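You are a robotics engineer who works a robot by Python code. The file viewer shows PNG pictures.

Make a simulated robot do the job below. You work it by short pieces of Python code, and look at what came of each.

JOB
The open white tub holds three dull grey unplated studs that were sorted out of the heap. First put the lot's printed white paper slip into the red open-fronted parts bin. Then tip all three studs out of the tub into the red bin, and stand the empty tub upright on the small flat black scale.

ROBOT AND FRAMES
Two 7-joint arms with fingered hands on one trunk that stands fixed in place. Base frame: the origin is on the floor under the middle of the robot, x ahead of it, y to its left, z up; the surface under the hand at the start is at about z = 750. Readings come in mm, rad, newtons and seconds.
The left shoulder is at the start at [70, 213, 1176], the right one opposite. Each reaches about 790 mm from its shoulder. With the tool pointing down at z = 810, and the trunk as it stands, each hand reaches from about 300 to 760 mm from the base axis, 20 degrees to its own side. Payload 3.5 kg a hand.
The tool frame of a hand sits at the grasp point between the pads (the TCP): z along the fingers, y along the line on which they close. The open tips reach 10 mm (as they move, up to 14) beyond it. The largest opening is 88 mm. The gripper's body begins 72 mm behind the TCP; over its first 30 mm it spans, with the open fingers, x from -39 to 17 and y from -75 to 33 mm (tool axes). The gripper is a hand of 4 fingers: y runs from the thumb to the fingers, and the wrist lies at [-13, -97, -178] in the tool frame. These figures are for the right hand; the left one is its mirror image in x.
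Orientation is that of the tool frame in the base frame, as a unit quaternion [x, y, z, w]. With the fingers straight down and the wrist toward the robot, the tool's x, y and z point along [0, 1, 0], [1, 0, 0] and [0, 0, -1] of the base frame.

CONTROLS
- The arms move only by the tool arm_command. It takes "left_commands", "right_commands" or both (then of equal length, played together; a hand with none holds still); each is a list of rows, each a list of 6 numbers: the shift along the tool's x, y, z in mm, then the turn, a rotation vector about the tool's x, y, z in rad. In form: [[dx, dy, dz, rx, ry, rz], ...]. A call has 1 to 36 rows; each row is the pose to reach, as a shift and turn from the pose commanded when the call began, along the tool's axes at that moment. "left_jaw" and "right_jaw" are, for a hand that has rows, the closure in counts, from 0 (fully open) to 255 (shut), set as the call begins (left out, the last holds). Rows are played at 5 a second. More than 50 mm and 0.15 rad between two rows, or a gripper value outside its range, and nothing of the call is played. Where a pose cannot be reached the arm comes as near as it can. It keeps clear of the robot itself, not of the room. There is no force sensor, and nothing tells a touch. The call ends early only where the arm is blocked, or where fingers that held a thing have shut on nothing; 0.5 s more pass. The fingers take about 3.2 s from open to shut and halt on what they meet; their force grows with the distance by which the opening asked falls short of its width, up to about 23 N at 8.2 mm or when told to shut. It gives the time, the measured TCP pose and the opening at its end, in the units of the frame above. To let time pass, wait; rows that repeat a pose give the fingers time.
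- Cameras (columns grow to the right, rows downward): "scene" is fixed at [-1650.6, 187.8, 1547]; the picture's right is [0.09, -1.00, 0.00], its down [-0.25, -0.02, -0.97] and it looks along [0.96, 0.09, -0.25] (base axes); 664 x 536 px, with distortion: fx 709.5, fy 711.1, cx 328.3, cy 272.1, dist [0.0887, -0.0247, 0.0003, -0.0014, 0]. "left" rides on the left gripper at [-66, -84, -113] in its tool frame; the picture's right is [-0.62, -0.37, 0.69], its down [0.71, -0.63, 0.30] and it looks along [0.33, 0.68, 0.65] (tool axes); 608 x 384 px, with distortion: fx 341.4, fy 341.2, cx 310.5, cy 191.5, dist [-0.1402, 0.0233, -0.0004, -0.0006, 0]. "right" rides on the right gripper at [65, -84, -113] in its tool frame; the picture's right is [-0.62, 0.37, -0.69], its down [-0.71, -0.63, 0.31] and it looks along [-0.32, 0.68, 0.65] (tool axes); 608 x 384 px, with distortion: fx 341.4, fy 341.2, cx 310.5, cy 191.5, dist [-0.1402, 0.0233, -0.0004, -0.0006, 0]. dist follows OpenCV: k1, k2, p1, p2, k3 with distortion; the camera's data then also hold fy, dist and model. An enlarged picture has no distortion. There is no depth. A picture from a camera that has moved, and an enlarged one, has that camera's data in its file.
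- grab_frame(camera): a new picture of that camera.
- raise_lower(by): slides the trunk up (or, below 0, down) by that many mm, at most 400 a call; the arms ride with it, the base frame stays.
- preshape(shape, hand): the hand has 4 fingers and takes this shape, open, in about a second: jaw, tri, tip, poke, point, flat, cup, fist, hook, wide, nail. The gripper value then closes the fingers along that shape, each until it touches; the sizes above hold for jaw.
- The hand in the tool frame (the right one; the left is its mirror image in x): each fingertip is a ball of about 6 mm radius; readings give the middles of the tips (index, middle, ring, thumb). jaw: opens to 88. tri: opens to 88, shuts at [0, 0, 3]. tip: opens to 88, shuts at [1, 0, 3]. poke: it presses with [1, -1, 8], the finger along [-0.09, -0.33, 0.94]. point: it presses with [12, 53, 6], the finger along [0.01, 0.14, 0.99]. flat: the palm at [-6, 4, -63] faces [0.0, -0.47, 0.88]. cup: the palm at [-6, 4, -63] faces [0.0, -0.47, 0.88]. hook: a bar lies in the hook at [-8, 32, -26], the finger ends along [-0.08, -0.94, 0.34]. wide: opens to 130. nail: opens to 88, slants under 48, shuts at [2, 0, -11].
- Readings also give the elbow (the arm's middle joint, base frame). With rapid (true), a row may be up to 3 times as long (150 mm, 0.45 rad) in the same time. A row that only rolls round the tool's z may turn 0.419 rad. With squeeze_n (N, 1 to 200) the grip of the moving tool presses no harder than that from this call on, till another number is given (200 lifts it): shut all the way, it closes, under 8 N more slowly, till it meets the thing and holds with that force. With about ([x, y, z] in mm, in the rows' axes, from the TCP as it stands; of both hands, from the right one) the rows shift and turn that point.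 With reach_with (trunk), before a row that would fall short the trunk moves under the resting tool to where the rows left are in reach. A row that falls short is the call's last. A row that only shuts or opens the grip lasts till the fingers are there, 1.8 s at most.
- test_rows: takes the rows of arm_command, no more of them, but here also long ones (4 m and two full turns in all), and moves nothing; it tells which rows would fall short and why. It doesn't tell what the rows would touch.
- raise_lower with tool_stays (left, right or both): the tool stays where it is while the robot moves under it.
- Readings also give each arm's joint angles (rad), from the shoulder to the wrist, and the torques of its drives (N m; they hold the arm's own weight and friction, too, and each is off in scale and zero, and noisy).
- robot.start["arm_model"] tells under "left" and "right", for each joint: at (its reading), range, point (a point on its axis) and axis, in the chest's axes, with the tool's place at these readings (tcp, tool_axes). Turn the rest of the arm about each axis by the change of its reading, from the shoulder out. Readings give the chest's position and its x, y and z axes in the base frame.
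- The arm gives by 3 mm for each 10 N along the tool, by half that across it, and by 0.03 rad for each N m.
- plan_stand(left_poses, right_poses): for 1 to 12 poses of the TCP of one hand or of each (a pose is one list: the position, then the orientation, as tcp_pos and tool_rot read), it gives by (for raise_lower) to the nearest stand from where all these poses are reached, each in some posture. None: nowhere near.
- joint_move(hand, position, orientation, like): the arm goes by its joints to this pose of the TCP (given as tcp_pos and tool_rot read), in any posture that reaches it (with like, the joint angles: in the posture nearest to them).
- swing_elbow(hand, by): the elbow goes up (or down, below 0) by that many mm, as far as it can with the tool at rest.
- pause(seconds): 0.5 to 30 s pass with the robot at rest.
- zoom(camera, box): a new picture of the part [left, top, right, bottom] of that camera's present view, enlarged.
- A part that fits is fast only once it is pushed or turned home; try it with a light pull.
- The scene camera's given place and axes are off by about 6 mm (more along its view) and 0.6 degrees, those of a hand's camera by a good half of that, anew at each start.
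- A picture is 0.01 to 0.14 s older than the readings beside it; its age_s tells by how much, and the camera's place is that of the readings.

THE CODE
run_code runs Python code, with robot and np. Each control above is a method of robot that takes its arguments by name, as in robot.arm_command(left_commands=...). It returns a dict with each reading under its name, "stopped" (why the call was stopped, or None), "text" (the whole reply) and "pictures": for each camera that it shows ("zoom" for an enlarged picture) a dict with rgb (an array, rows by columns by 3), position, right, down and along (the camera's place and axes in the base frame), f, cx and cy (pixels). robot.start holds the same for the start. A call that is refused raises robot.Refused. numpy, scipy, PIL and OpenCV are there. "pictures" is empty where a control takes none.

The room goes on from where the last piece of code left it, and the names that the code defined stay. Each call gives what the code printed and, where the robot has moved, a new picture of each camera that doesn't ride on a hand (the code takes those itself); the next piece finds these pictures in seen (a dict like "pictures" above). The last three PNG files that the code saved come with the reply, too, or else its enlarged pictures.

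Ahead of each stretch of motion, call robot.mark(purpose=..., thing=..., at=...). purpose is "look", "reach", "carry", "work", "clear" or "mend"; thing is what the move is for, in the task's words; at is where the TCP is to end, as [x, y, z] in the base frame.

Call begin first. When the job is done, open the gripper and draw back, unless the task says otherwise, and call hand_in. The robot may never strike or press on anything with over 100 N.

Request:
begin()

```text
The code runs in /workdir/runs/start0.
clock: 0.0
left_tcp_pos: [387.4, 408.9, 1235.7]
left_tool_rot: [0.707, 0.707, -0.001, 0.001]
left_opening: 87.5
left_shape: jaw
left_fingertips: [[-5.1, 48.6, 1.9], [9.1, 49.7, 2.7], [23.1, 49.8, -0.1], [-0.2, -49.9, 0.5]]
left_joint angles: [2.882, -0.134, -1.264, 1.838, -1.185, -0.579, -0.143]
left_joint torques: [8.49, -5.33, -1.2, -7.11, -0.22, 0.33, 0.06]
left_elbow: [153.3, 203.9, 1459.0]
right_tcp_pos: [557.2, 73.7, 1176.0]
right_tool_rot: [0.706, 0.708, -0.001, 0.0]
right_opening: 87.5
right_shape: jaw
right_fingertips: [[4.6, 49.2, 1.2], [-9.2, 49.7, 2.7], [-23.4, 50.3, -0.5], [-0.4, -49.9, 1.6]]
right_joint angles: [2.44, -0.251, 1.016, 1.065, 1.119, -0.476, -0.204]
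right_joint torques: [11.34, 5.63, 1.81, -4.81, -0.21, 0.48, 0.12]
right_elbow: [261.3, -114.0, 1381.6]
trunk travel left (down, up): [-739.0, 101.0]
chest position: [3.4, 0.9, 1175.1]
chest axes: [[1.0, 0.0004, -0.0026], [-0.0004, 1.0, -0.0014], [0.0026, 0.0014, 1.0]]
at 0 s; pictures: scene
```

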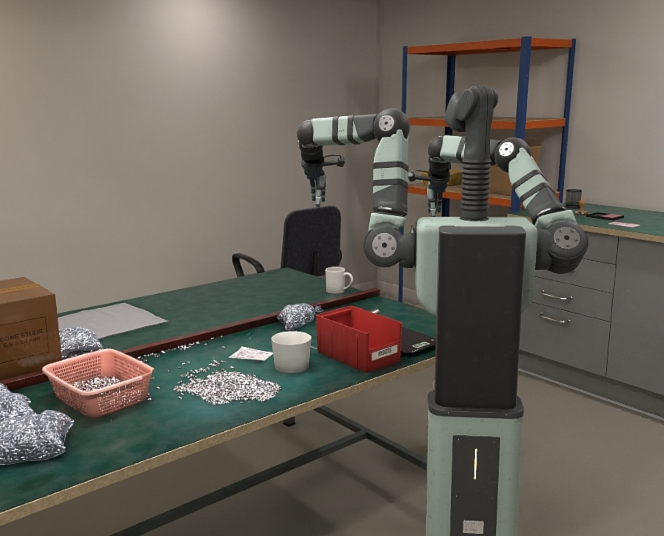

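```python
from PIL import Image
import json
def save(p,name):
    Image.fromarray(p['rgb']).save(name)
print(robot.start.keys())
print(robot.start['arm_model'])
r=robot.zoom(camera='scene',box=[210,280,450,410]); z1=r['pictures']['zoom']; save(z1,'z1.png'); print({k:v for k,v in z1.items() if k!='rgb'}, z1['rgb'].shape)
r=robot.grab_frame(camera='left'); L0=r['pictures']['left']; save(L0,'l0.png'); print({k:v for k,v in L0.items() if k!='rgb'})
r=robot.grab_frame(camera='right'); R0=r['pictures']['right']; save(R0,'r0.png'); print({k:v for k,v in R0.items() if k!='rgb'})
S0=robot.start['pictures']['scene']; print({k:v for k,v in S0.items() if k!='rgb'})
```

```text
dict_keys(['stopped', 'text', 'clock', 'left_tcp_pos', 'left_tool_rot', 'left_opening', 'left_shape', 'left_fingertips', 'left_joint angles', 'left_joint torques', 'left_elbow', 'right_tcp_pos', 'right_tool_rot', 'right_opening', 'right_shape', 'right_fingertips', 'right_joint angles', 'right_joint torques', 'right_elbow', 'trunk travel left (down, up)', 'chest position', 'chest axes', 'pictures', 'arm_model'])
{'left': {'at': [2.88189, -0.13509, -1.26362, 1.83713, -1.18543, -0.57875, -0.14259], 'range': [[-1.15192, 2.96706], [-0.40143, 2.56563], [-2.56563, 2.56563], [0.03491, 2.51327], [-1.46608, 1.46608], [-2.00713, 2.00713], [-3.00197, 3.00197]], 'point': [[67.0, 143.7, 0.5], [67.0, 211.2, 0.6], [89.3, 199.2, 85.5], [150.7, 198.4, 284.8], [215.0, 411.6, 266.4], [282.8, 417.3, 241.9], [316.1, 417.4, 198.1]], 'axis': [[0.0, -1.0, -0.0014], [-0.9671, -0.0004, 0.2542], [-0.2519, 0.136, -0.9581], [-0.9115, 0.2993, 0.2821], [0.3286, 0.1174, 0.9371], [0.1135, -0.99, 0.0842], [-0.6052, -0.0016, 0.7961]], 'slides': [False, False, False, False, False, False, False], 'tcp': [380.4, 405.1, 64.5], 'tool_axes': [[-0.0003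, 1.0, 0.0018], [1.0, 0.0003, 0.0042], [0.0042, 0.0018, -1.0]]}, 'right': {'at': [2.44032, -0.25203, 1.01543, 1.06552, 1.11876, -0.4763, -0.20385], 'range': [[-1.15192, 2.96706], [-0.40143, 2.56563], [-2.56563, 2.56563], [0.03491, 2.51327], [-1.46608, 1.46608], [-2.00713, 2.00713], [-3.00197, 3.00197]], 'point': [[67.0, -147.1, 0.1], [67.0, -214.6, 0.0], [122.1, -192.6, 65.7], [258.5, -117.5, 204.5], [389.2, 63.6, 212.9], [453.9, 57.0, 181.3], [487.2, 57.1, 137.5]], 'axis': [[0.0, -1.0, -0.0014], [0.7657, 0.0009, -0.6432], [0.6228, 0.2483, 0.7419], [-0.7352, 0.51, 0.4465], [-0.4155, 0.1814, -0.8913], [-0.1606, -0.9792, -0.1244], [0.6052, 0.0019, -0.7961]], 'slides': [False, False, False, False, False, False, False], 'tcp': [551.5, 70.0, 3.9], 'tool_axes': [[-0.0005, 1.0, 0.0019], [1.0, 0.0005, 0.0042], [0.0042, 0.0019, -1.0]]}}
{'position': array([-1650.6,   187.8,  1547. ]), 'right': array([ 0.0924, -0.9957,  0.    ]), 'down': array([-0.2524, -0.0234, -0.9673]), 'along': array([ 0.9632,  0.0894, -0.2535]), 'f': 1967.9, 'cx': 326.9, 'cy': 67.1, 'age_s': 0.072} (536, 664, 3)
{'position': array([ 303.4,  343.7, 1348.6]), 'right': array([-0.3683, -0.6227, -0.6904]), 'down': array([-0.6324,  0.7122, -0.3049]), 'along': array([ 0.6814,  0.3243, -0.6561]), 'f': 341.4, 'cx': 310.5, 'cy': 191.5, 'fy': 341.2, 'dist': array([-0.1402,  0.0233, -0.0004, -0.0006,  0.    ]), 'model': 'radial', 'age_s': 0.037}
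{'position': array([ 473.4,  140.3, 1288.4]), 'right': array([ 0.3701, -0.6191,  0.6926]), 'down': array([-0.6289, -0.7158, -0.3037]), 'along': array([ 0.6838, -0.3231, -0.6542]), 'f': 341.4, 'cx': 310.5, 'cy': 191.5, 'fy': 341.2, 'dist': array([-0.1402,  0.0233, -0.0004, -0.0006,  0.    ]), 'model': 'radial', 'age_s': 0.02}
{'position': array([-1650.6,   187.8,  1547. ]), 'right': array([ 0.0924, -0.9957,  0.    ]), 'down': array([-0.2524, -0.0234, -0.9673]), 'along': array([ 0.9632,  0.0894, -0.2535]), 'f': 709.5, 'cx': 328.3, 'cy': 272.1, 'fy': 711.1, 'dist': array([ 0.0887, -0.0247,  0.0003, -0.0014,  0.    ]), 'model': 'radial', 'age_s': 0.072}
at 0 s; pictures: z1.png, l0.png, r0.png
```

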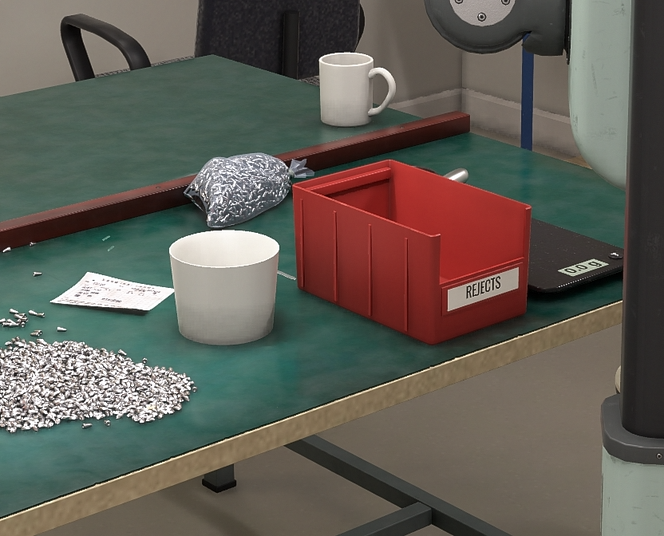

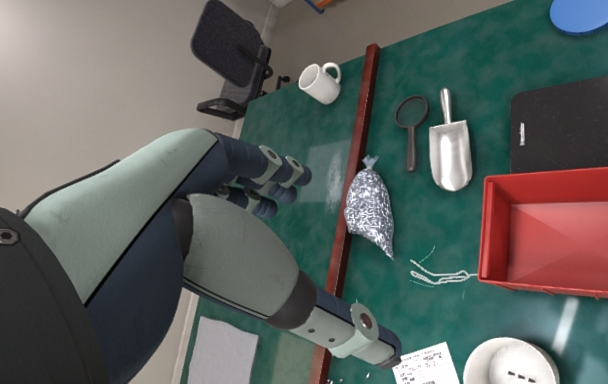

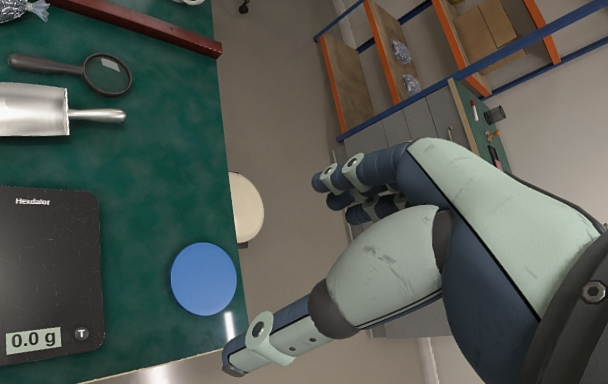

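```python
import cv2
from scipy.spatial.transform import Rotation as Rot
def ray(p,u,v):
    fx=p['f']; fy=p.get('fy',fx)
    if 'dist' in p:
        K=np.array([[fx,0,p['cx']],[0,fy,p['cy']],[0,0,1.]])
        x,y=cv2.undistortPointsIter(np.array([[[u,v]]],float),K,np.array(p['dist'],float),None,None,(3,100,1e-9))[0,0]
    else:
        x=(u-p['cx'])/fx; y=(v-p['cy'])/fy
    d=np.array(p['along'])+x*np.array(p['right'])+y*np.array(p['down'])
    return np.array(p['position'],float), d/np.linalg.norm(d)
def onz(p,u,v,z=750):
    o,d=ray(p,u,v); return o+d*(z-o[2])/d[2]
def proj(p,X):
    X=np.atleast_2d(np.array(X,float))-p['position']
    c=np.stack([X@p['right'],X@p['down'],X@p['along']],1)
    fx=p['f']; fy=p.get('fy',fx)
    K=np.array([[fx,0,p['cx']],[0,fy,p['cy']],[0,0,1.]])
    return cv2.projectPoints(c,np.zeros(3),np.zeros(3),K,np.array(p.get('dist',np.zeros(5)),float))[0][:,0]
def tri(*obs):
    A=np.zeros((3,3));b=np.zeros(3);rs=[]
    for p,u,v in obs:
        o,d=ray(p,u,v);M=np.eye(3)-np.outer(d,d);A+=M;b+=M@o;rs.append((o,M))
    X=np.linalg.solve(A,b)
    return X,[round(float(np.linalg.norm(M@(X-o))),1) for o,M in rs]
np.set_printoptions(precision=3,suppress=True)
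def zoom(cam,box,name=None):
    p=robot.zoom(camera=cam,box=box)['pictures']['zoom']
    if name: save(p,name)
    return p
za=zoom('scene',[220,310,330,390],'za.png')
zb=zoom('left',[380,300,570,384],'zb.png')
zc=zoom('scene',[310,290,440,390],'zc.png')
for z in (za,zb,zc): print({k:v for k,v in z.items() if k!='rgb'}, z['rgb'].shape)
```

```text
{'position': array([-1650.6,   187.8,  1547. ]), 'right': array([ 0.092, -0.996,  0.   ]), 'down': array([-0.252, -0.023, -0.967]), 'along': array([ 0.963,  0.089, -0.254]), 'f': 4292.8, 'cx': 653.3, 'cy': -201.1, 'age_s': 0.072} (536, 664, 3)
{'position': array([ 303.4,  343.7, 1348.6]), 'right': array([-0.368, -0.623, -0.69 ]), 'down': array([-0.632,  0.712, -0.305]), 'along': array([ 0.681,  0.324, -0.656]), 'f': 903.3, 'cx': -187.9, 'cy': -243.1, 'age_s': 0.037} (384, 608, 3)
{'position': array([-1650.6,   187.8,  1547. ]), 'right': array([ 0.092, -0.996,  0.   ]), 'down': array([-0.252, -0.023, -0.967]), 'along': array([ 0.963,  0.089, -0.254]), 'f': 3629.3, 'cx': 93.5, 'cy': -77.7, 'age_s': 0.072} (536, 664, 3)
at 0 s; pictures: za.png, zb.png, zc.png
```

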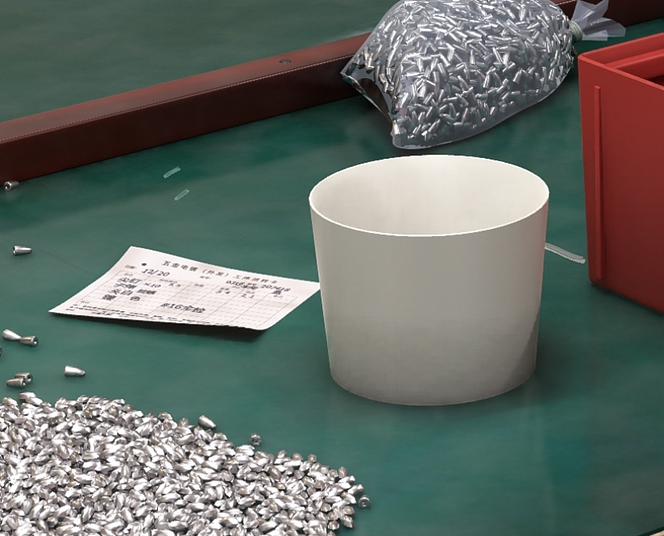

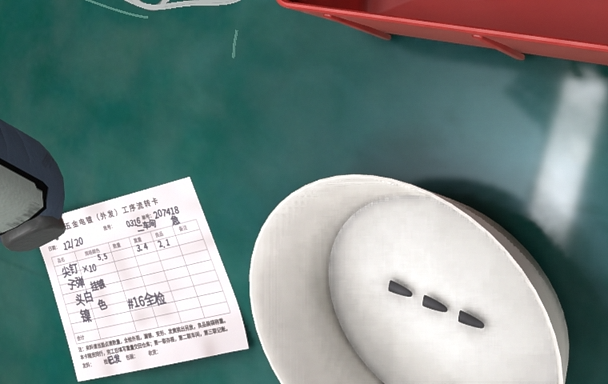

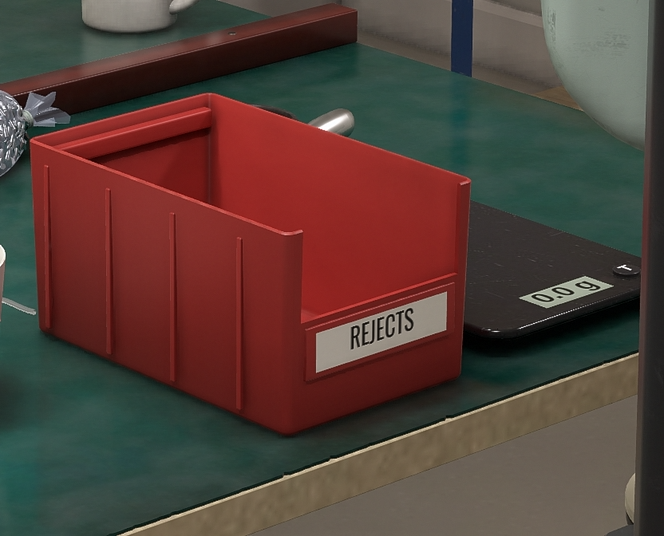

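```python
print('BR',tri((za,264,330),(zb,248,348)))
print('BL',tri((za,50,312),(zb,78,381)))
print('TR',tri((za,323,283),(zb,190,177)))
print('TL',onz(za,133,246), onz(zb,33,225))
for n,(u,v) in dict(BR=(248,348),BL=(78,381),TR=(190,177)).items(): print(n,onz(zb,u,v))
for n,(u,v) in dict(BR=(264,330),BL=(50,312),TR=(323,283)).items(): print(n,onz(za,u,v))
zd=zoom('scene',[222,335,282,375],'zd.png')
ze=zoom('left',[450,140,608,310],'ze.png')
zf=zoom('right',[0,170,250,384],'zf.png')
```

```text
BR (array([349.1  , 581.033, 743.183]), [11.2, 11.2])
BL (array([380.73 , 695.585, 736.505]), [8.8, 8.8])
TR (array([435.139, 560.832, 733.674]), [6.0, 6.0])
TL [432.118 654.97  750.   ] [463.94  673.219 750.   ]
BR [348.639 590.362 750.   ]
BL [379.514 697.866 750.   ]
TR [431.857 561.284 750.   ]
BR [321.954 565.402 750.   ]
BL [335.969 676.939 750.   ]
TR [388.436 546.914 750.   ]
at 0 s; pictures: zd.png, ze.png, zf.png
```

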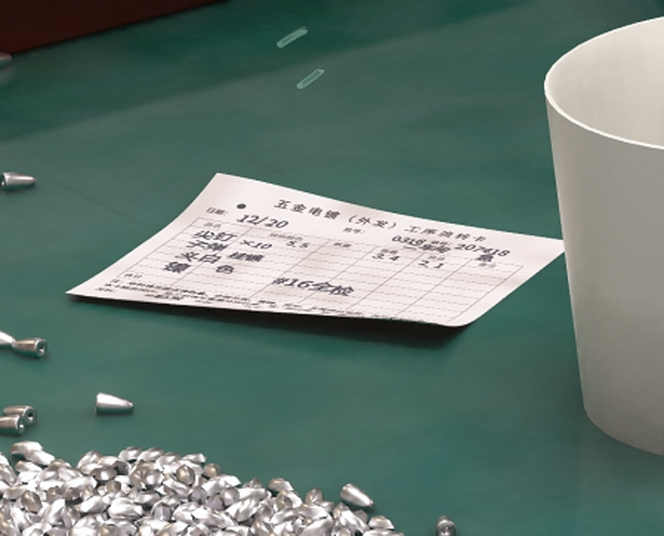

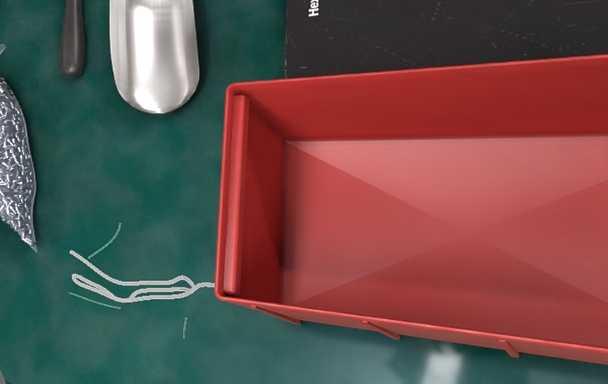

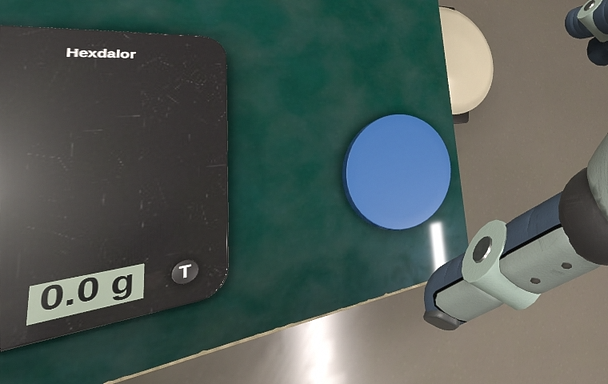

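```python
zg=zoom('left',[340,30,500,200],'zg.png')
zh=zoom('right',[0,0,240,150],'zh.png')
zi=zoom('left',[480,0,608,180],'zi.png')
```

```text
at 0 s; pictures: zg.png, zh.png, zi.png
```

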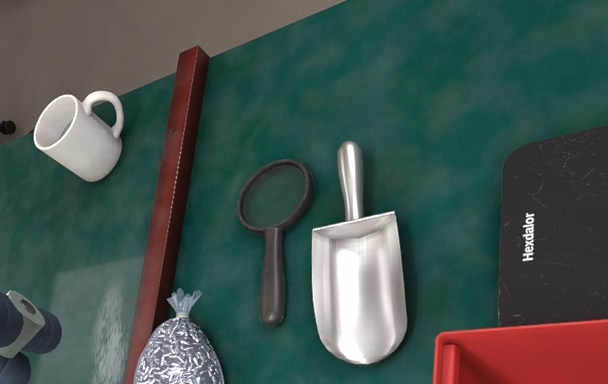

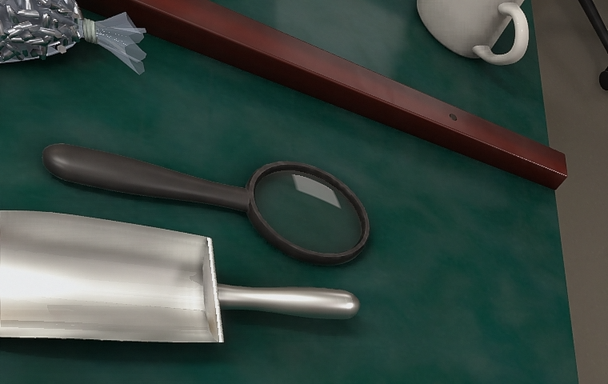

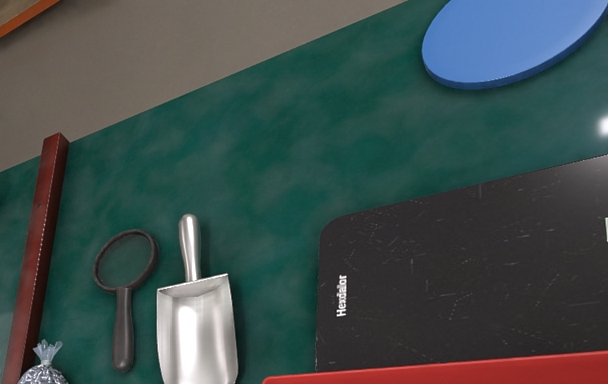

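```python
from scipy.optimize import least_squares
for p in (S0,z1,za,zc,zd): p['cam']='scene'
for p in (L0,zb,ze,zg,zi): p['cam']='left'
for p in (R0,zf,zh): p['cam']='right'
def corr(p,cal=None):
    cal=CAL if cal is None else cal
    c=cal[p['cam']]
    M=np.stack([p['right'],p['down'],p['along']],1)
    U,_,Vt=np.linalg.svd(M); M=U@Vt
    M2=M@Rot.from_rotvec(c[:3]).as_matrix()
    q=dict(p); q['right'],q['down'],q['along']=M2.T; q['position']=np.array(p['position'])+M@c[3:]
    return q
OBS={
'screw':[(zg,174,130),(zh,453,117),(zc,232,34)],
'railtop':[(zg,198,46),(zh,567,176),(zc,357,12)],
'railbot':[(zg,209,57),(zh,555,189),(zc,357,42)],
'hex':[(zg,529,237),(zf,101,54)],
'T':[(zf,185,271),(zc,625,269)],
'dTL':[(zf,29,286),(zc,519,298)],'dTR':[(zf,144,264),(zc,589,276)],'dBR':[(zf,143,298),(zc,613,286)],'dBL':[(zf,27,325),(zc,541,310)],
'binBL':[(ze,218,297),(zc,32,140)],'binBR':[(ze,229,86),(zc,213,94)],
'sBR':[(za,264,330),(zb,248,348)],'sBL':[(za,50,312),(zb,78,381)],'sTR':[(zd,567,240),(zb,190,177)],
'scoopA':[(zg,395,211),(zh,223,342)],'scoopB':[(zg,312,229),(zh,211,237)],
}
ZP={'railbot':(750,3),'sTR':(751,3),'sBL':(753,4)}
def ba(OBS,ZP,verbose=True):
    names=list(OBS)
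    X0=np.concatenate([np.zeros(18)]+[tri(*OBS[n])[0] for n in names])
    def unpack(x): return {'scene':x[0:6],'left':x[6:12],'right':x[12:18]}
    def res(x):
        cal=unpack(x); r=[]
        for k,s in (('scene',1),('left',.55),('right',.55)):
            r+=list(cal[k][:3]/(0.008*s))+list(cal[k][3:]/(np.array([4,4,7])*s))
        for i,n in enumerate(names):
            X=x[18+3*i:21+3*i]
            for p,u,v in OBS[n]:
                r+=list((proj(corr(p,cal),X)[0]-[u,v])/1.5)
            if n in ZP: r.append((X[2]-ZP[n][0])/ZP[n][1])
        return np.array(r)
    s=least_squares(res,X0,loss='soft_l1',x_scale='jac')
    cal=unpack(s.x); P={n:s.x[18+3*i:21+3*i] for i,n in enumerate(names)}
    if verbose:
        print(cal,s.cost)
        for n in names: print(n,P[n].round(1),[ (proj(corr(p,cal),P[n])[0]-[u,v]).round(1).tolist() for p,u,v in OBS[n]])
    return cal,P
CAL,P=ba(OBS,ZP)
```

```text
{'scene': array([ 0.006, -0.002,  0.009, -2.305, -1.25 ,  1.121]), 'left': array([-0.005, -0.001, -0.006,  0.438, -0.628, -0.743]), 'right': array([ 0.001,  0.   ,  0.001,  0.025, -0.069, -1.196])} 18.595243378682717
screw [1013.6  337.6  776.8] [[0.1, 1.2], [0.2, -0.5], [0.7, -0.0]]
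railtop [1087.3  244.5  774.9] [[-0.0, -0.3], [-0.2, -0.1], [0.0, 0.1]]
railbot [1087.4  244.4  750.5] [[-0.1, 0.3], [0.2, 0.2], [-0.0, 0.0]]
hex [605.5 225.9 770.6] [[0.1, 0.0], [0.0, -0.2]]
T [522.   64.1 770.2] [[-0.2, -0.2], [0.2, -0.0]]
dTL [470.2 131.7 768.3] [[0.4, 0.5], [-0.6, -0.0]]
dTR [512.   88.1 768.5] [[1.2, 1.3], [-1.8, 0.1]]
dBR [495.6  72.8 768.3] [[-0.1, -0.1], [0.1, -0.0]]
dBL [454.1 115.9 766.9] [[-1.3, -1.6], [3.9, -0.0]]
binBL [440.4 427.9 873.6] [[-0.0, 0.0], [0.0, 0.0]]
binBR [544.  324.9 873. ] [[0.6, -1.0], [-1.2, 0.1]]
sBR [345.1 583.  757.2] [[-8.0, -0.6], [4.8, -1.3]]
sBL [376.1 695.6 751.5] [[0.1, -0.0], [-0.2, 0.1]]
sTR [430.9 564.1 750. ] [[1.0, 0.2], [-6.0, 1.7]]
scoopA [705.5 267.3 777.9] [[-0.5, -0.1], [-0.1, 0.4]]
scoopB [747.8 322.7 790.2] [[-0.1, -0.1], [-0.0, 0.1]]
at 0 s; pictures: none, as the robot has not moved
```

```python
def crop(p,box,s,name):
    im=Image.fromarray(p['rgb']).crop(box); im=im.resize((int(im.width*s),int(im.height*s)),Image.LANCZOS); im.save(name)
zd2=zoom('scene',[244,346,274,366],'zd2.png'); zd2['cam']='scene'
zd3=zoom('scene',[224,340,254,364],'zd3.png'); zd3['cam']='scene'
zb2=zoom('left',[385,332,470,384],'zb2.png'); zb2['cam']='left'
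```

```text
at 0 s; pictures: zd2.png, zd3.png, zb2.png
```

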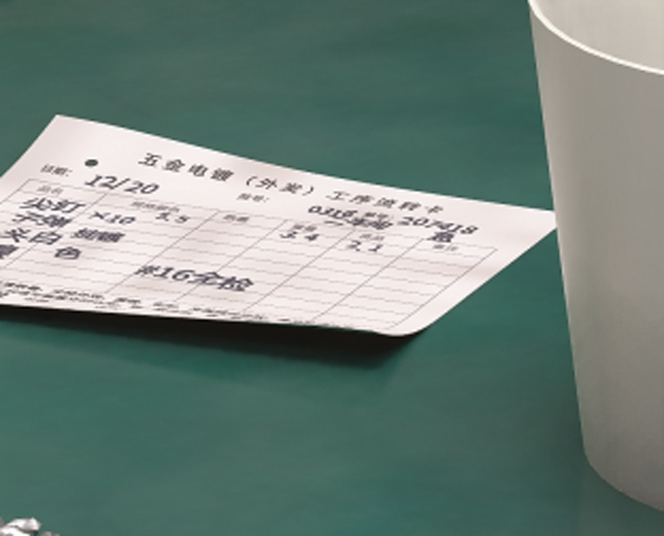

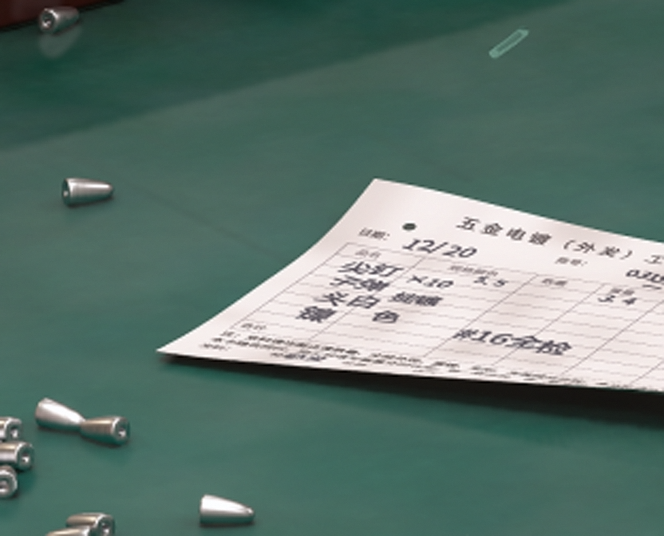

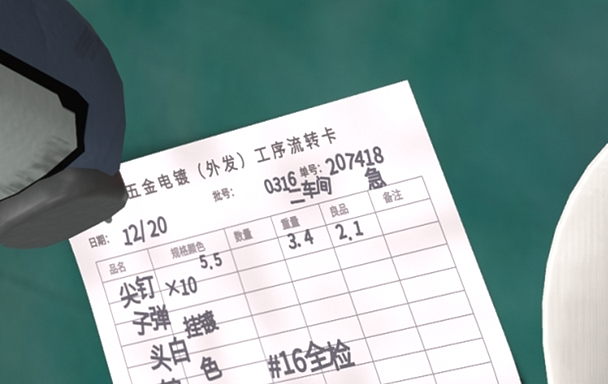

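```python
OBS.pop('sBR'); 
OBS.update({'sTR':[(zd2,561,212),(zb2,408,80)],
't1220':[(zd2,122,186),(zb2,144,230)],'t207':[(zd2,440,223),(zb2,355,161)],'tji':[(zd2,442,237),(zb2,376,179)],
't34':[(zd2,301,236),(zb2,300,241)],'t21':[(zd2,365,247),(zb2,350,231)],'t16':[(zd2,196,278),(zb2,311,361)],'t55':[(zd2,175,220),(zb2,211,262)],
'tx10':[(zd2,112,219),(zb2,182,287)],'tse':[(zd2,68,252),(zb2,212,374)],'gTR':[(zd2,497,248),(zb2,423,176)],'gTL':[(zd2,26,179),(zb2,96,262)]})
ZP={'railbot':(750,3),'t34':(750.5,1),'t16':(751,1.5),'t21':(750.5,1)}
CAL,P=ba(OBS,ZP)
for z in (750,755,760,765,770):
    X=onz(corr(zb),248,348,z); print(z,X,proj(corr(zd2),X))
for z in (750,755,760,765,770):
    X=onz(corr(zd2),57,115,z); print('TL',z,X,proj(corr(zb2),X))
```

```text
{'scene': array([ 0.006, -0.002,  0.009, -1.894, -1.628,  1.437]), 'left': array([-0.004, -0.001, -0.004,  0.383, -0.335, -0.754]), 'right': array([ 0.001,  0.001,  0.001,  0.176, -0.038, -0.899])} 17.362272429568428
screw [1013.3  337.1  777.1] [[0.1, 1.2], [0.2, -0.6], [0.7, 0.0]]
railtop [1086.8  244.   775.3] [[-0.1, -0.3], [-0.2, -0.1], [0.0, 0.1]]
railbot [1087.1  243.9  750.8] [[-0.2, 0.2], [0.2, 0.2], [-0.0, 0.1]]
hex [606.2 225.9 768.4] [[0.2, 0.0], [0.0, -0.2]]
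T [522.2  63.7 770.3] [[-0.2, -0.2], [0.2, -0.0]]
dTL [470.5 131.3 768.4] [[0.4, 0.5], [-0.6, -0.0]]
dTR [512.2  87.7 768.6] [[1.2, 1.3], [-1.8, 0.1]]
dBR [495.8  72.4 768.4] [[-0.1, -0.1], [0.1, -0.0]]
dBL [454.3 115.6 767. ] [[-1.3, -1.5], [3.8, -0.0]]
binBL [440.5 427.9 874. ] [[0.6, -0.5], [-0.8, -0.1]]
binBR [543.9 325.  873.3] [[0.8, -1.5], [-2.1, 0.1]]
sBL [376.8 695.7 752. ] [[-0.6, -0.4], [0.8, -0.4]]
sTR [431.1 563.3 750.4] [[2.3, 0.5], [-8.6, 1.6]]
scoopA [706.4 267.3 776.3] [[-0.5, -0.1], [-0.1, 0.4]]
scoopB [748.6 322.8 789. ] [[-0.1, -0.0], [-0.0, 0.1]]
t1220 [438.8 653.3 750.8] [[0.0, 0.0], [-0.0, 0.0]]
t207 [422.  586.4 751. ] [[-0.3, -0.1], [0.4, -0.3]]
tji [415.9 584.7 750.4] [[0.5, 0.2], [-0.7, 0.4]]
t34 [414.4 612.7 750.6] [[-0.8, -0.3], [1.1, -0.6]]
t21 [409.7 599.  750.4] [[-0.1, -0.1], [0.1, -0.1]]
t16 [390.7 628.8 750.5] [[-0.0, -0.1], [0.1, 0.0]]
t55 [422.7 639.6 750.1] [[-0.9, -0.4], [1.5, -0.7]]
tx10 [421.9 651.9 750.2] [[-0.1, -0.0], [0.1, -0.1]]
tse [400.8 656.2 751.3] [[-0.4, -0.2], [0.6, -0.3]]
gTR [410.3 572.8 750.6] [[0.4, 0.1], [-0.5, 0.3]]
gTL [439.5 672.6 751.4] [[1.0, 0.5], [-2.2, 0.8]]
750 [346.791 589.835 750.   ] [[351.862 368.709]]
755 [346.425 587.774 755.   ] [[361.319 345.073]]
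760 [346.059 585.713 760.   ] [[370.792 321.398]]
765 [345.693 583.652 765.   ] [[380.28  297.684]]
770 [345.327 581.592 770.   ] [[389.784 273.931]]
TL 750 [479.889 675.227 750.   ] [[ 18.129 133.199]]
TL 755 [466.554 672.187 755.   ] [[ 39.341 171.173]]
TL 760 [453.218 669.147 760.   ] [[ 61.504 210.849]]
TL 765 [439.883 666.106 765.   ] [[ 84.682 252.342]]
TL 770 [426.548 663.066 770.   ] [[108.947 295.782]]
at 0 s; pictures: none, as the robot has not moved
```

```python
# tub fit
rim_za=[(309,198),(549,193),(429,155),(430,236),(350,167),(510,165),(350,227),(510,225)]
rim_zb=[(250,270),(370,175),(290,200),(283,383)]
base_za=[(434,405),(331,368),(537,366),(370,397),(500,395)]
def circ(c,r,z,n=720):
    t=np.linspace(0,2*np.pi,n); return np.stack([c[0]+r*np.cos(t),c[1]+r*np.sin(t),np.full(n,z)],1)
def dmin(p,C,pts):
    uv=proj(corr(p),C); return [np.min(np.linalg.norm(uv-np.array(q),axis=1)) for q in pts]
def res(x):
    return dmin(za,circ(x[:2],x[2],x[3],3000),rim_za)+dmin(zb,circ(x[:2],x[2],x[3],3000),rim_zb)+dmin(za,circ(x[:2],x[4],750,3000),base_za)
s=least_squares(res,[285,505,57,840,50],diff_step=1e-3); print(s.x,s.fun); TUB=s.x.copy()
c=corr(zc)
print('bin FL top',onz(c,300,231,874),'FR top',onz(c,470,179,874),'FL bot',onz(c,288,436,750),'FR bot',onz(c,462,374,750),'BL bot',onz(c,41,333,750))
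# top view
def topview(p,z,x0=0,x1=800,y0=-50,y1=850,s=1):
    xs=np.arange(x1,x0,-1/s); ys=np.arange(y1,y0,-1/s)
    G=np.stack(np.meshgrid(xs,ys,indexing='ij'),-1); G=np.concatenate([G,np.full(G.shape[:2]+(1,),z)],-1)
    q=corr(p); uv=proj(q,G.reshape(-1,3)).reshape(G.shape[:2]+(2,)).astype(np.float32)
    return cv2.remap(p['rgb'],uv[...,0],uv[...,1],cv2.INTER_LINEAR)
z2=zoom('scene',[130,280,450,430]); z2['cam']='scene'
im=topview(z2,750,x0=-100).copy()
for x in range(-100,801,100): cv2.line(im,(0,800-x),(900,800-x),(255,255,0),1); cv2.putText(im,str(x),(2,800-x-2),0,0.4,(255,255,0))
for y in range(0,851,100): cv2.line(im,(850-y,0),(850-y,900),(255,255,0),1); cv2.putText(im,str(y),(850-y+2,12),0,0.4,(255,255,0))
cv2.circle(im,(int(850-TUB[1]),int(800-TUB[0])),int(TUB[2]),(0,0,255),1)
Image.fromarray(im).save('top.png')
zl=zoom('scene',[275,110,385,220],'zl.png'); zl['cam']='scene'
zr=zoom('scene',[395,130,485,225],'zr.png'); zr['cam']='scene'
```

```text
[321.454 489.273  58.532 839.684  50.702] [0.953 0.168 0.803 0.219 0.983 0.817 1.078 1.253 1.906 0.475 2.796 0.372
 0.543 0.244 0.925 1.925 0.39 ]
bin FL top [283.759 258.978 874.   ] FR top [382.263 163.273 874.   ] FL bot [285.097 265.298 750.   ] FR bot [388.032 165.966 750.   ] BL bot [439.035 423.427 750.   ]
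at 0 s; pictures: top.png, zl.png, zr.png
```

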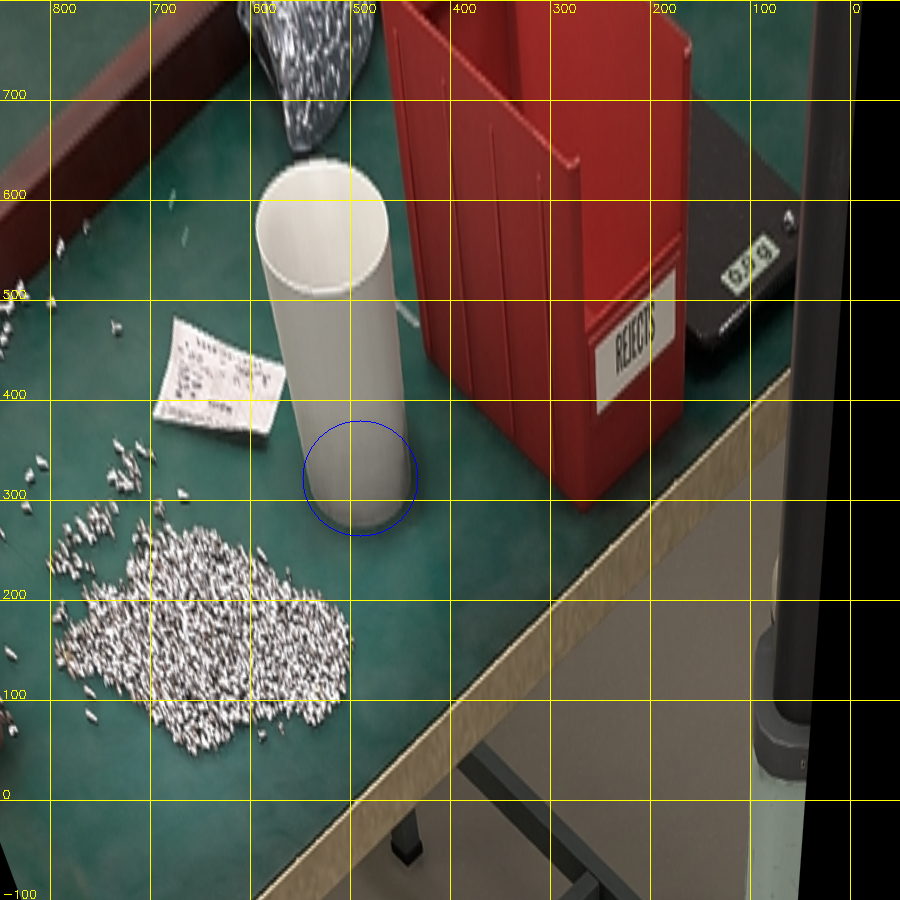

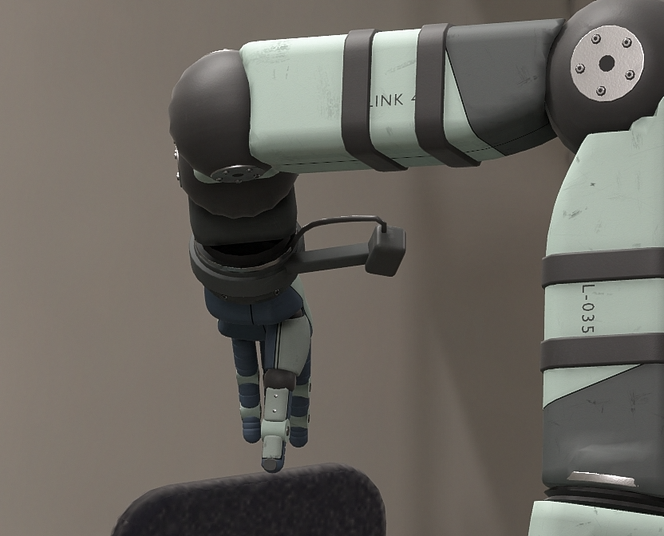

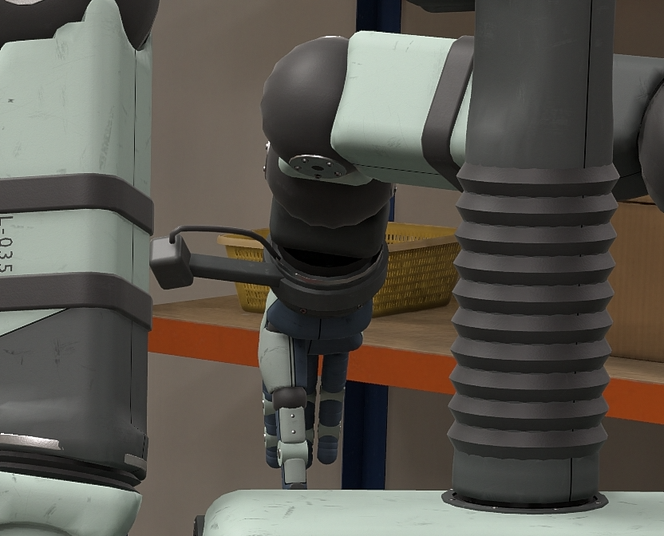

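```python
AM=robot.start['arm_model']['left']
q0=np.array(AM['at']); RNG=np.array(AM['range']); PT=np.array(AM['point']); AX=np.array(AM['axis']); AX/=np.linalg.norm(AX,axis=1)[:,None]
CH=np.array(robot.start['chest position']); CA=np.array(robot.start['chest axes']).T
def rod(a,t):
    K=np.array([[0,-a[2],a[1]],[a[2],0,-a[0]],[-a[1],a[0],0]]); return np.eye(3)+np.sin(t)*K+(1-np.cos(t))*K@K
TA=np.array(AM['tool_axes']).T; TC=np.array(AM['tcp'])
def fk(q,dz=0):
    R=np.eye(3); t=np.zeros(3); pts=[]; axs=[]
    for i in range(7):
        pts.append(R@PT[i]+t); axs.append(R@AX[i])
        Ri=rod(AX[i],q[i]-q0[i]); t=t+R@(PT[i]-Ri@PT[i]); R=R@Ri
    o=CH+[0,0,dz]
    return CA@(R@TC+t)+o, CA@R@TA, np.array(pts)@CA.T+o, np.array(axs)@CA.T
print(fk(q0)[:3])
MID=RNG.mean(1); HALF=(RNG[:,1]-RNG[:,0])/2
def ik(p,R,q,dz=0,it=60,ns=0.15):
    q=q.copy()
    for k in range(it):
        pp,RR,pts,axs=fk(q,dz)
        e=np.concatenate([(p-pp)/300,Rot.from_matrix(R@RR.T).as_rotvec()])
        J=np.concatenate([np.cross(axs,pp-pts).T/300,axs.T])
        Jp=J.T@np.linalg.inv(J@J.T+1e-3*np.eye(6))
        u=(q-MID)/HALF
        dq=Jp@e+((np.eye(7)-Jp@J)@(-ns*u**3*3/HALF) if k<it-4 else 0)
        m=np.abs(dq).max()
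        if m>0.3: dq*=0.3/m
        q=np.clip(q+dq,RNG[:,0]+.02,RNG[:,1]-.02)
    pp,RR,pts,axs=fk(q,dz)
    return q,np.linalg.norm(p-pp)+300*np.linalg.norm(Rot.from_matrix(R@RR.T).as_rotvec()),pts
def Rz(d): return Rot.from_euler('z',d,degrees=True).as_matrix()
def Rx(d): return Rot.from_euler('x',d,degrees=True).as_matrix()
def Ry(d): return Rot.from_euler('y',d,degrees=True).as_matrix()
RD=np.array([[0,1,0],[1,0,0],[0,0,-1.]]).T
for az in (-15,0,15,30):
    q,e,pts=ik(np.array([360,600,757.]),Rz(az)@RD,q0,it=150); print(az,q,round(e,1),pts[3])
c=corr(zf); print('scale', [onz(c,*uv,769).round() for uv in [(228,40),(228,290),(0,27),(0,351)]])
c=corr(zc); print([onz(c,*uv,767).round() for uv in [(492,336),(466,322),(640,293)]])
```

```text
(array([ 383.806,  406.242, 1238.044]), array([[-0.001,  1.   ,  0.002],
       [ 1.   ,  0.001,  0.   ],
       [ 0.   ,  0.002, -1.   ]]), array([[  70.344,  144.627, 1175.225],
       [  70.317,  212.128, 1175.23 ],
       [  92.843,  200.255, 1260.089],
       [ 154.761,  199.759, 1459.23 ],
       [ 218.928,  412.959, 1440.365],
       [ 286.662,  418.652, 1415.68 ],
       [ 319.848,  418.704, 1371.794]]))
-15 [ 1.698  1.309  0.058  1.083 -0.523 -0.459 -1.316] 0.0 [ 151.269  496.794 1156.568]
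0 [ 1.874  1.22  -0.248  1.238 -0.575 -0.165 -1.059] 0.0 [ 168.972  491.774 1176.849]
15 [ 1.895  1.075 -0.419  1.367 -0.591  0.114 -0.751] 0.0 [ 201.86   477.393 1191.644]
30 [ 1.837  0.879 -0.531  1.47  -0.547  0.347 -0.35 ] 0.0 [ 247.462  448.883 1197.721]
scale [array([679., 177., 769.]), array([527.,  28., 769.]), array([580., 277., 769.]), array([438., 114., 769.])]
[array([408., 148., 767.]), array([430., 164., 767.]), array([488.,  56., 767.])]
at 0 s; pictures: none, as the robot has not moved
```

```python
import itertools,time
BC=np.array([413.,294.]); BU=np.array([np.cos(np.radians(46)),np.sin(np.radians(46))]); BV=np.array([-BU[1],BU[0]])
def dirv(a): return np.array([np.cos(np.radians(a)),np.sin(np.radians(a)),0])
TB=np.array([TUB[0],TUB[1],750.])
def grasp(phi,s,beta,h=66):
    r=50.7+7.3*h/90-1
    g=dirv(phi)*r+[0,0,h]
    R=Rz(phi+180 if s else phi)@RD@Ry(beta)
    return g,R
def tubR(psi,om,t):
    return Rz(om)@Rot.from_rotvec(np.radians(t)*dirv(psi+90)).as_matrix()
qn=np.array([1.6,0.8,-0.5,1.7,-0.5,0,-0.5])
out=[];t0=time.time()
for s,az,beta in itertools.product((1,0),range(-60,121,30),(-35,0,35)):
    phi=az+180 if s else az
    g,R=grasp(phi,s,beta)
    q1,e1,_=ik(TB+g,R,qn,it=30)
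    if e1>3: continue
    for rel in (90,135,180,225,270):
        psi=phi+rel
        for waz in (-90,-44,0,46,90,136):
            om=(waz-psi+180)%360-180
            if abs(om)>70: continue
            lip=dirv(psi)*58.5+[0,0,90]
            q=q1;trav=0;ok=True;mar=np.abs((q-MID)/HALF).max()
            for t in (30,80,130):
                T=tubR(psi,om,t); L=np.array([*BC,880+max(0,90*np.cos(np.radians(t)))])
                q2,e,pts=ik(L+T@(g-lip),T@R,q,it=22)
                trav+=np.abs(q2-q).sum();q=q2;mar=max(mar,np.abs((q-MID)/HALF).max())
                if e>5: ok=False;break
            if ok:
                cam=L+T@(g-lip)+T@R@[-69,-90,-119]
                out.append((round(trav,2),round(mar,2),s,az,beta,rel,waz,om,pts[5].round(),cam.round(),q.round(2)))
    if time.time()-t0>100: print('cut',s,az);break
out.sort(key=lambda o:o[0]+5*o[1])
for o in out[:40]: print(*o)
print(len(out),time.time()-t0)
```

```text
7.37 0.75 1 120 35 180 136 16 [308. 522. 958.] [ 387.  493. 1014.] [ 2.45  1.74  0.12  1.62  0.06 -1.24  0.55]
8.48 0.75 1 90 35 180 136 46 [308. 522. 958.] [ 387.  493. 1014.] [ 2.45  1.73  0.12  1.62  0.03 -1.24  0.57]
8.19 0.84 1 120 -35 135 90 15 [441. 539. 994.] [507. 489. 937.] [ 1.57  1.16  0.96  1.12  0.37 -1.69  1.59]
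9.12 0.86 1 120 0 180 90 -30 [400. 547. 942.] [482. 498. 975.] [ 0.99  1.26  1.58  1.14  0.27 -1.72  0.74]
9.25 0.86 1 90 0 180 90 0 [400. 547. 942.] [482. 498. 975.] [ 0.99  1.26  1.58  1.14  0.27 -1.72  0.74]
9.55 0.8 1 120 0 180 136 16 [222. 461. 942.] [314. 485. 975.] [ 1.96  1.96  0.4   1.97 -0.36 -0.77  1.02]
9.52 0.82 1 60 35 225 90 -15 [370. 541. 974.] [ 399.  480. 1049.] [ 1.4   1.41  1.02  1.39 -0.24 -1.44  0.15]
9.52 0.83 0 60 35 90 136 -14 [244. 400. 912.] [285. 369. 999.] [ 2.49  2.04 -0.19  1.97 -0.73 -0.12 -0.61]
9.37 0.87 1 90 35 225 136 1 [206. 435. 974.] [ 269.  413. 1049.] [ 1.84  2.08  0.64  2.16 -0.05 -0.49 -0.05]
9.79 0.83 1 90 35 225 90 -45 [370. 541. 974.] [ 399.  480. 1049.] [ 1.4   1.41  1.02  1.39 -0.25 -1.44  0.15]
9.86 0.89 1 120 -35 135 136 61 [256. 485. 994.] [338. 498. 937.] [ 1.95  1.96  0.74  1.96  0.14 -0.75  1.94]
10.23 0.83 1 30 35 225 90 15 [370. 541. 974.] [ 399.  480. 1049.] [ 1.4   1.41  1.02  1.39 -0.25 -1.44  0.15]
10.26 0.83 0 30 35 90 136 16 [244. 400. 912.] [285. 369. 999.] [ 2.49  2.04 -0.19  1.97 -0.73 -0.12 -0.61]
10.19 0.87 1 60 35 225 136 31 [206. 435. 974.] [ 269.  413. 1049.] [ 1.83  2.08  0.64  2.16 -0.06 -0.49 -0.05]
10.44 0.83 0 90 35 90 136 -44 [244. 400. 912.] [285. 369. 999.] [ 2.49  2.04 -0.19  1.97 -0.73 -0.12 -0.61]
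10.17 0.9 1 120 35 225 136 -29 [206. 435. 974.] [ 269.  413. 1049.] [ 1.86  2.09  0.64  2.16 -0.03 -0.49 -0.05]
10.71 0.8 1 90 0 180 136 46 [222. 461. 942.] [314. 485. 975.] [ 1.96  1.96  0.4   1.97 -0.36 -0.77  1.02]
10.12 0.93 1 120 0 135 136 61 [316. 525. 915.] [414. 504. 905.] [ 2.83  1.92 -0.16  1.47  0.05 -1.39  1.55]
11.33 0.79 0 30 35 90 90 -30 [371. 489. 912.] [378. 438. 999.] [ 0.8   1.21  1.42  1.27 -1.   -0.85  0.11]
11.4 0.86 1 60 0 180 90 30 [400. 547. 942.] [482. 498. 975.] [ 0.98  1.26  1.59  1.14  0.25 -1.72  0.76]
11.46 0.87 1 30 35 225 136 61 [206. 435. 974.] [ 269.  413. 1049.] [ 1.84  2.08  0.64  2.16 -0.05 -0.49 -0.05]
12.17 0.79 0 60 35 90 90 -60 [371. 489. 912.] [378. 438. 999.] [ 0.8   1.21  1.42  1.27 -1.   -0.85  0.11]
11.88 0.92 0 0 35 90 46 -44 [519. 463. 912.] [488. 422. 999.] [ 1.03  0.77  1.58  0.64 -0.03 -1.84 -0.45]
12.58 0.8 0 0 35 90 90 0 [371. 489. 912.] [378. 438. 999.] [ 0.8   1.21  1.42  1.27 -1.   -0.85  0.12]
11.86 0.96 0 30 0 90 90 -30 [371. 441. 816.] [378. 449. 917.] [ 0.22  0.72  2.45  0.99 -0.98 -1.23  0.48]
12.76 0.83 0 0 35 90 136 46 [244. 400. 912.] [285. 369. 999.] [ 2.49  2.04 -0.19  1.97 -0.73 -0.12 -0.61]
12.38 0.93 0 -30 35 135 90 -15 [319. 453. 869.] [300. 398. 952.] [ 0.23  1.07  2.01  1.32 -1.37 -0.63 -0.34]
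12.42 0.96 0 0 0 90 90 0 [371. 441. 816.] [378. 449. 917.] [ 0.22  0.72  2.45  0.99 -0.98 -1.23  0.48]
12.66 0.93 0 0 35 135 90 -45 [319. 453. 869.] [300. 398. 952.] [ 0.23  1.07  2.02  1.32 -1.37 -0.63 -0.34]
12.76 0.92 0 -30 35 90 46 -14 [519. 463. 912.] [488. 422. 999.] [ 1.03  0.77  1.58  0.64 -0.02 -1.84 -0.45]
12.85 0.96 0 60 0 90 90 -60 [371. 441. 816.] [378. 449. 917.] [ 0.22  0.72  2.45  0.99 -0.98 -1.23  0.48]
13.07 0.92 0 -60 35 90 46 16 [519. 463. 912.] [488. 422. 999.] [ 1.03  0.77  1.58  0.64 -0.02 -1.84 -0.45]
13.23 0.96 0 -30 0 90 90 30 [371. 441. 816.] [378. 449. 917.] [ 0.22  0.72  2.45  0.99 -0.98 -1.23  0.48]
13.39 0.93 0 -60 35 135 90 15 [319. 453. 869.] [300. 398. 952.] [ 0.23  1.07  2.01  1.32 -1.37 -0.63 -0.34]
13.2 0.97 0 -30 35 135 46 -59 [456. 474. 869.] [404. 448. 952.] [ 0.49  0.76  2.49  0.85 -0.31 -1.67 -0.49]
13.32 0.95 0 60 0 90 136 -14 [278. 366. 816.] [277. 376. 917.] [-0.02  0.83  2.24  1.45 -1.39 -0.39 -0.06]
13.34 0.97 0 -60 35 135 46 -29 [456. 474. 869.] [404. 448. 952.] [ 0.49  0.76  2.49  0.85 -0.31 -1.67 -0.49]
13.57 0.95 0 90 0 90 136 -44 [278. 366. 816.] [277. 376. 917.] [-0.02  0.83  2.24  1.45 -1.39 -0.39 -0.06]
14.65 0.81 0 -30 35 90 90 30 [371. 489. 912.] [378. 438. 999.] [ 0.81  1.21  1.41  1.27 -1.01 -0.84  0.12]
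13.98 0.97 1 0 -35 225 46 1 [378. 527. 873.] [462. 504. 924.] [ 0.25  1.03  2.48  1.08 -0.22 -1.75  1.2 ]
49 5.259670257568359
at 0 s; pictures: none, as the robot has not moved
```

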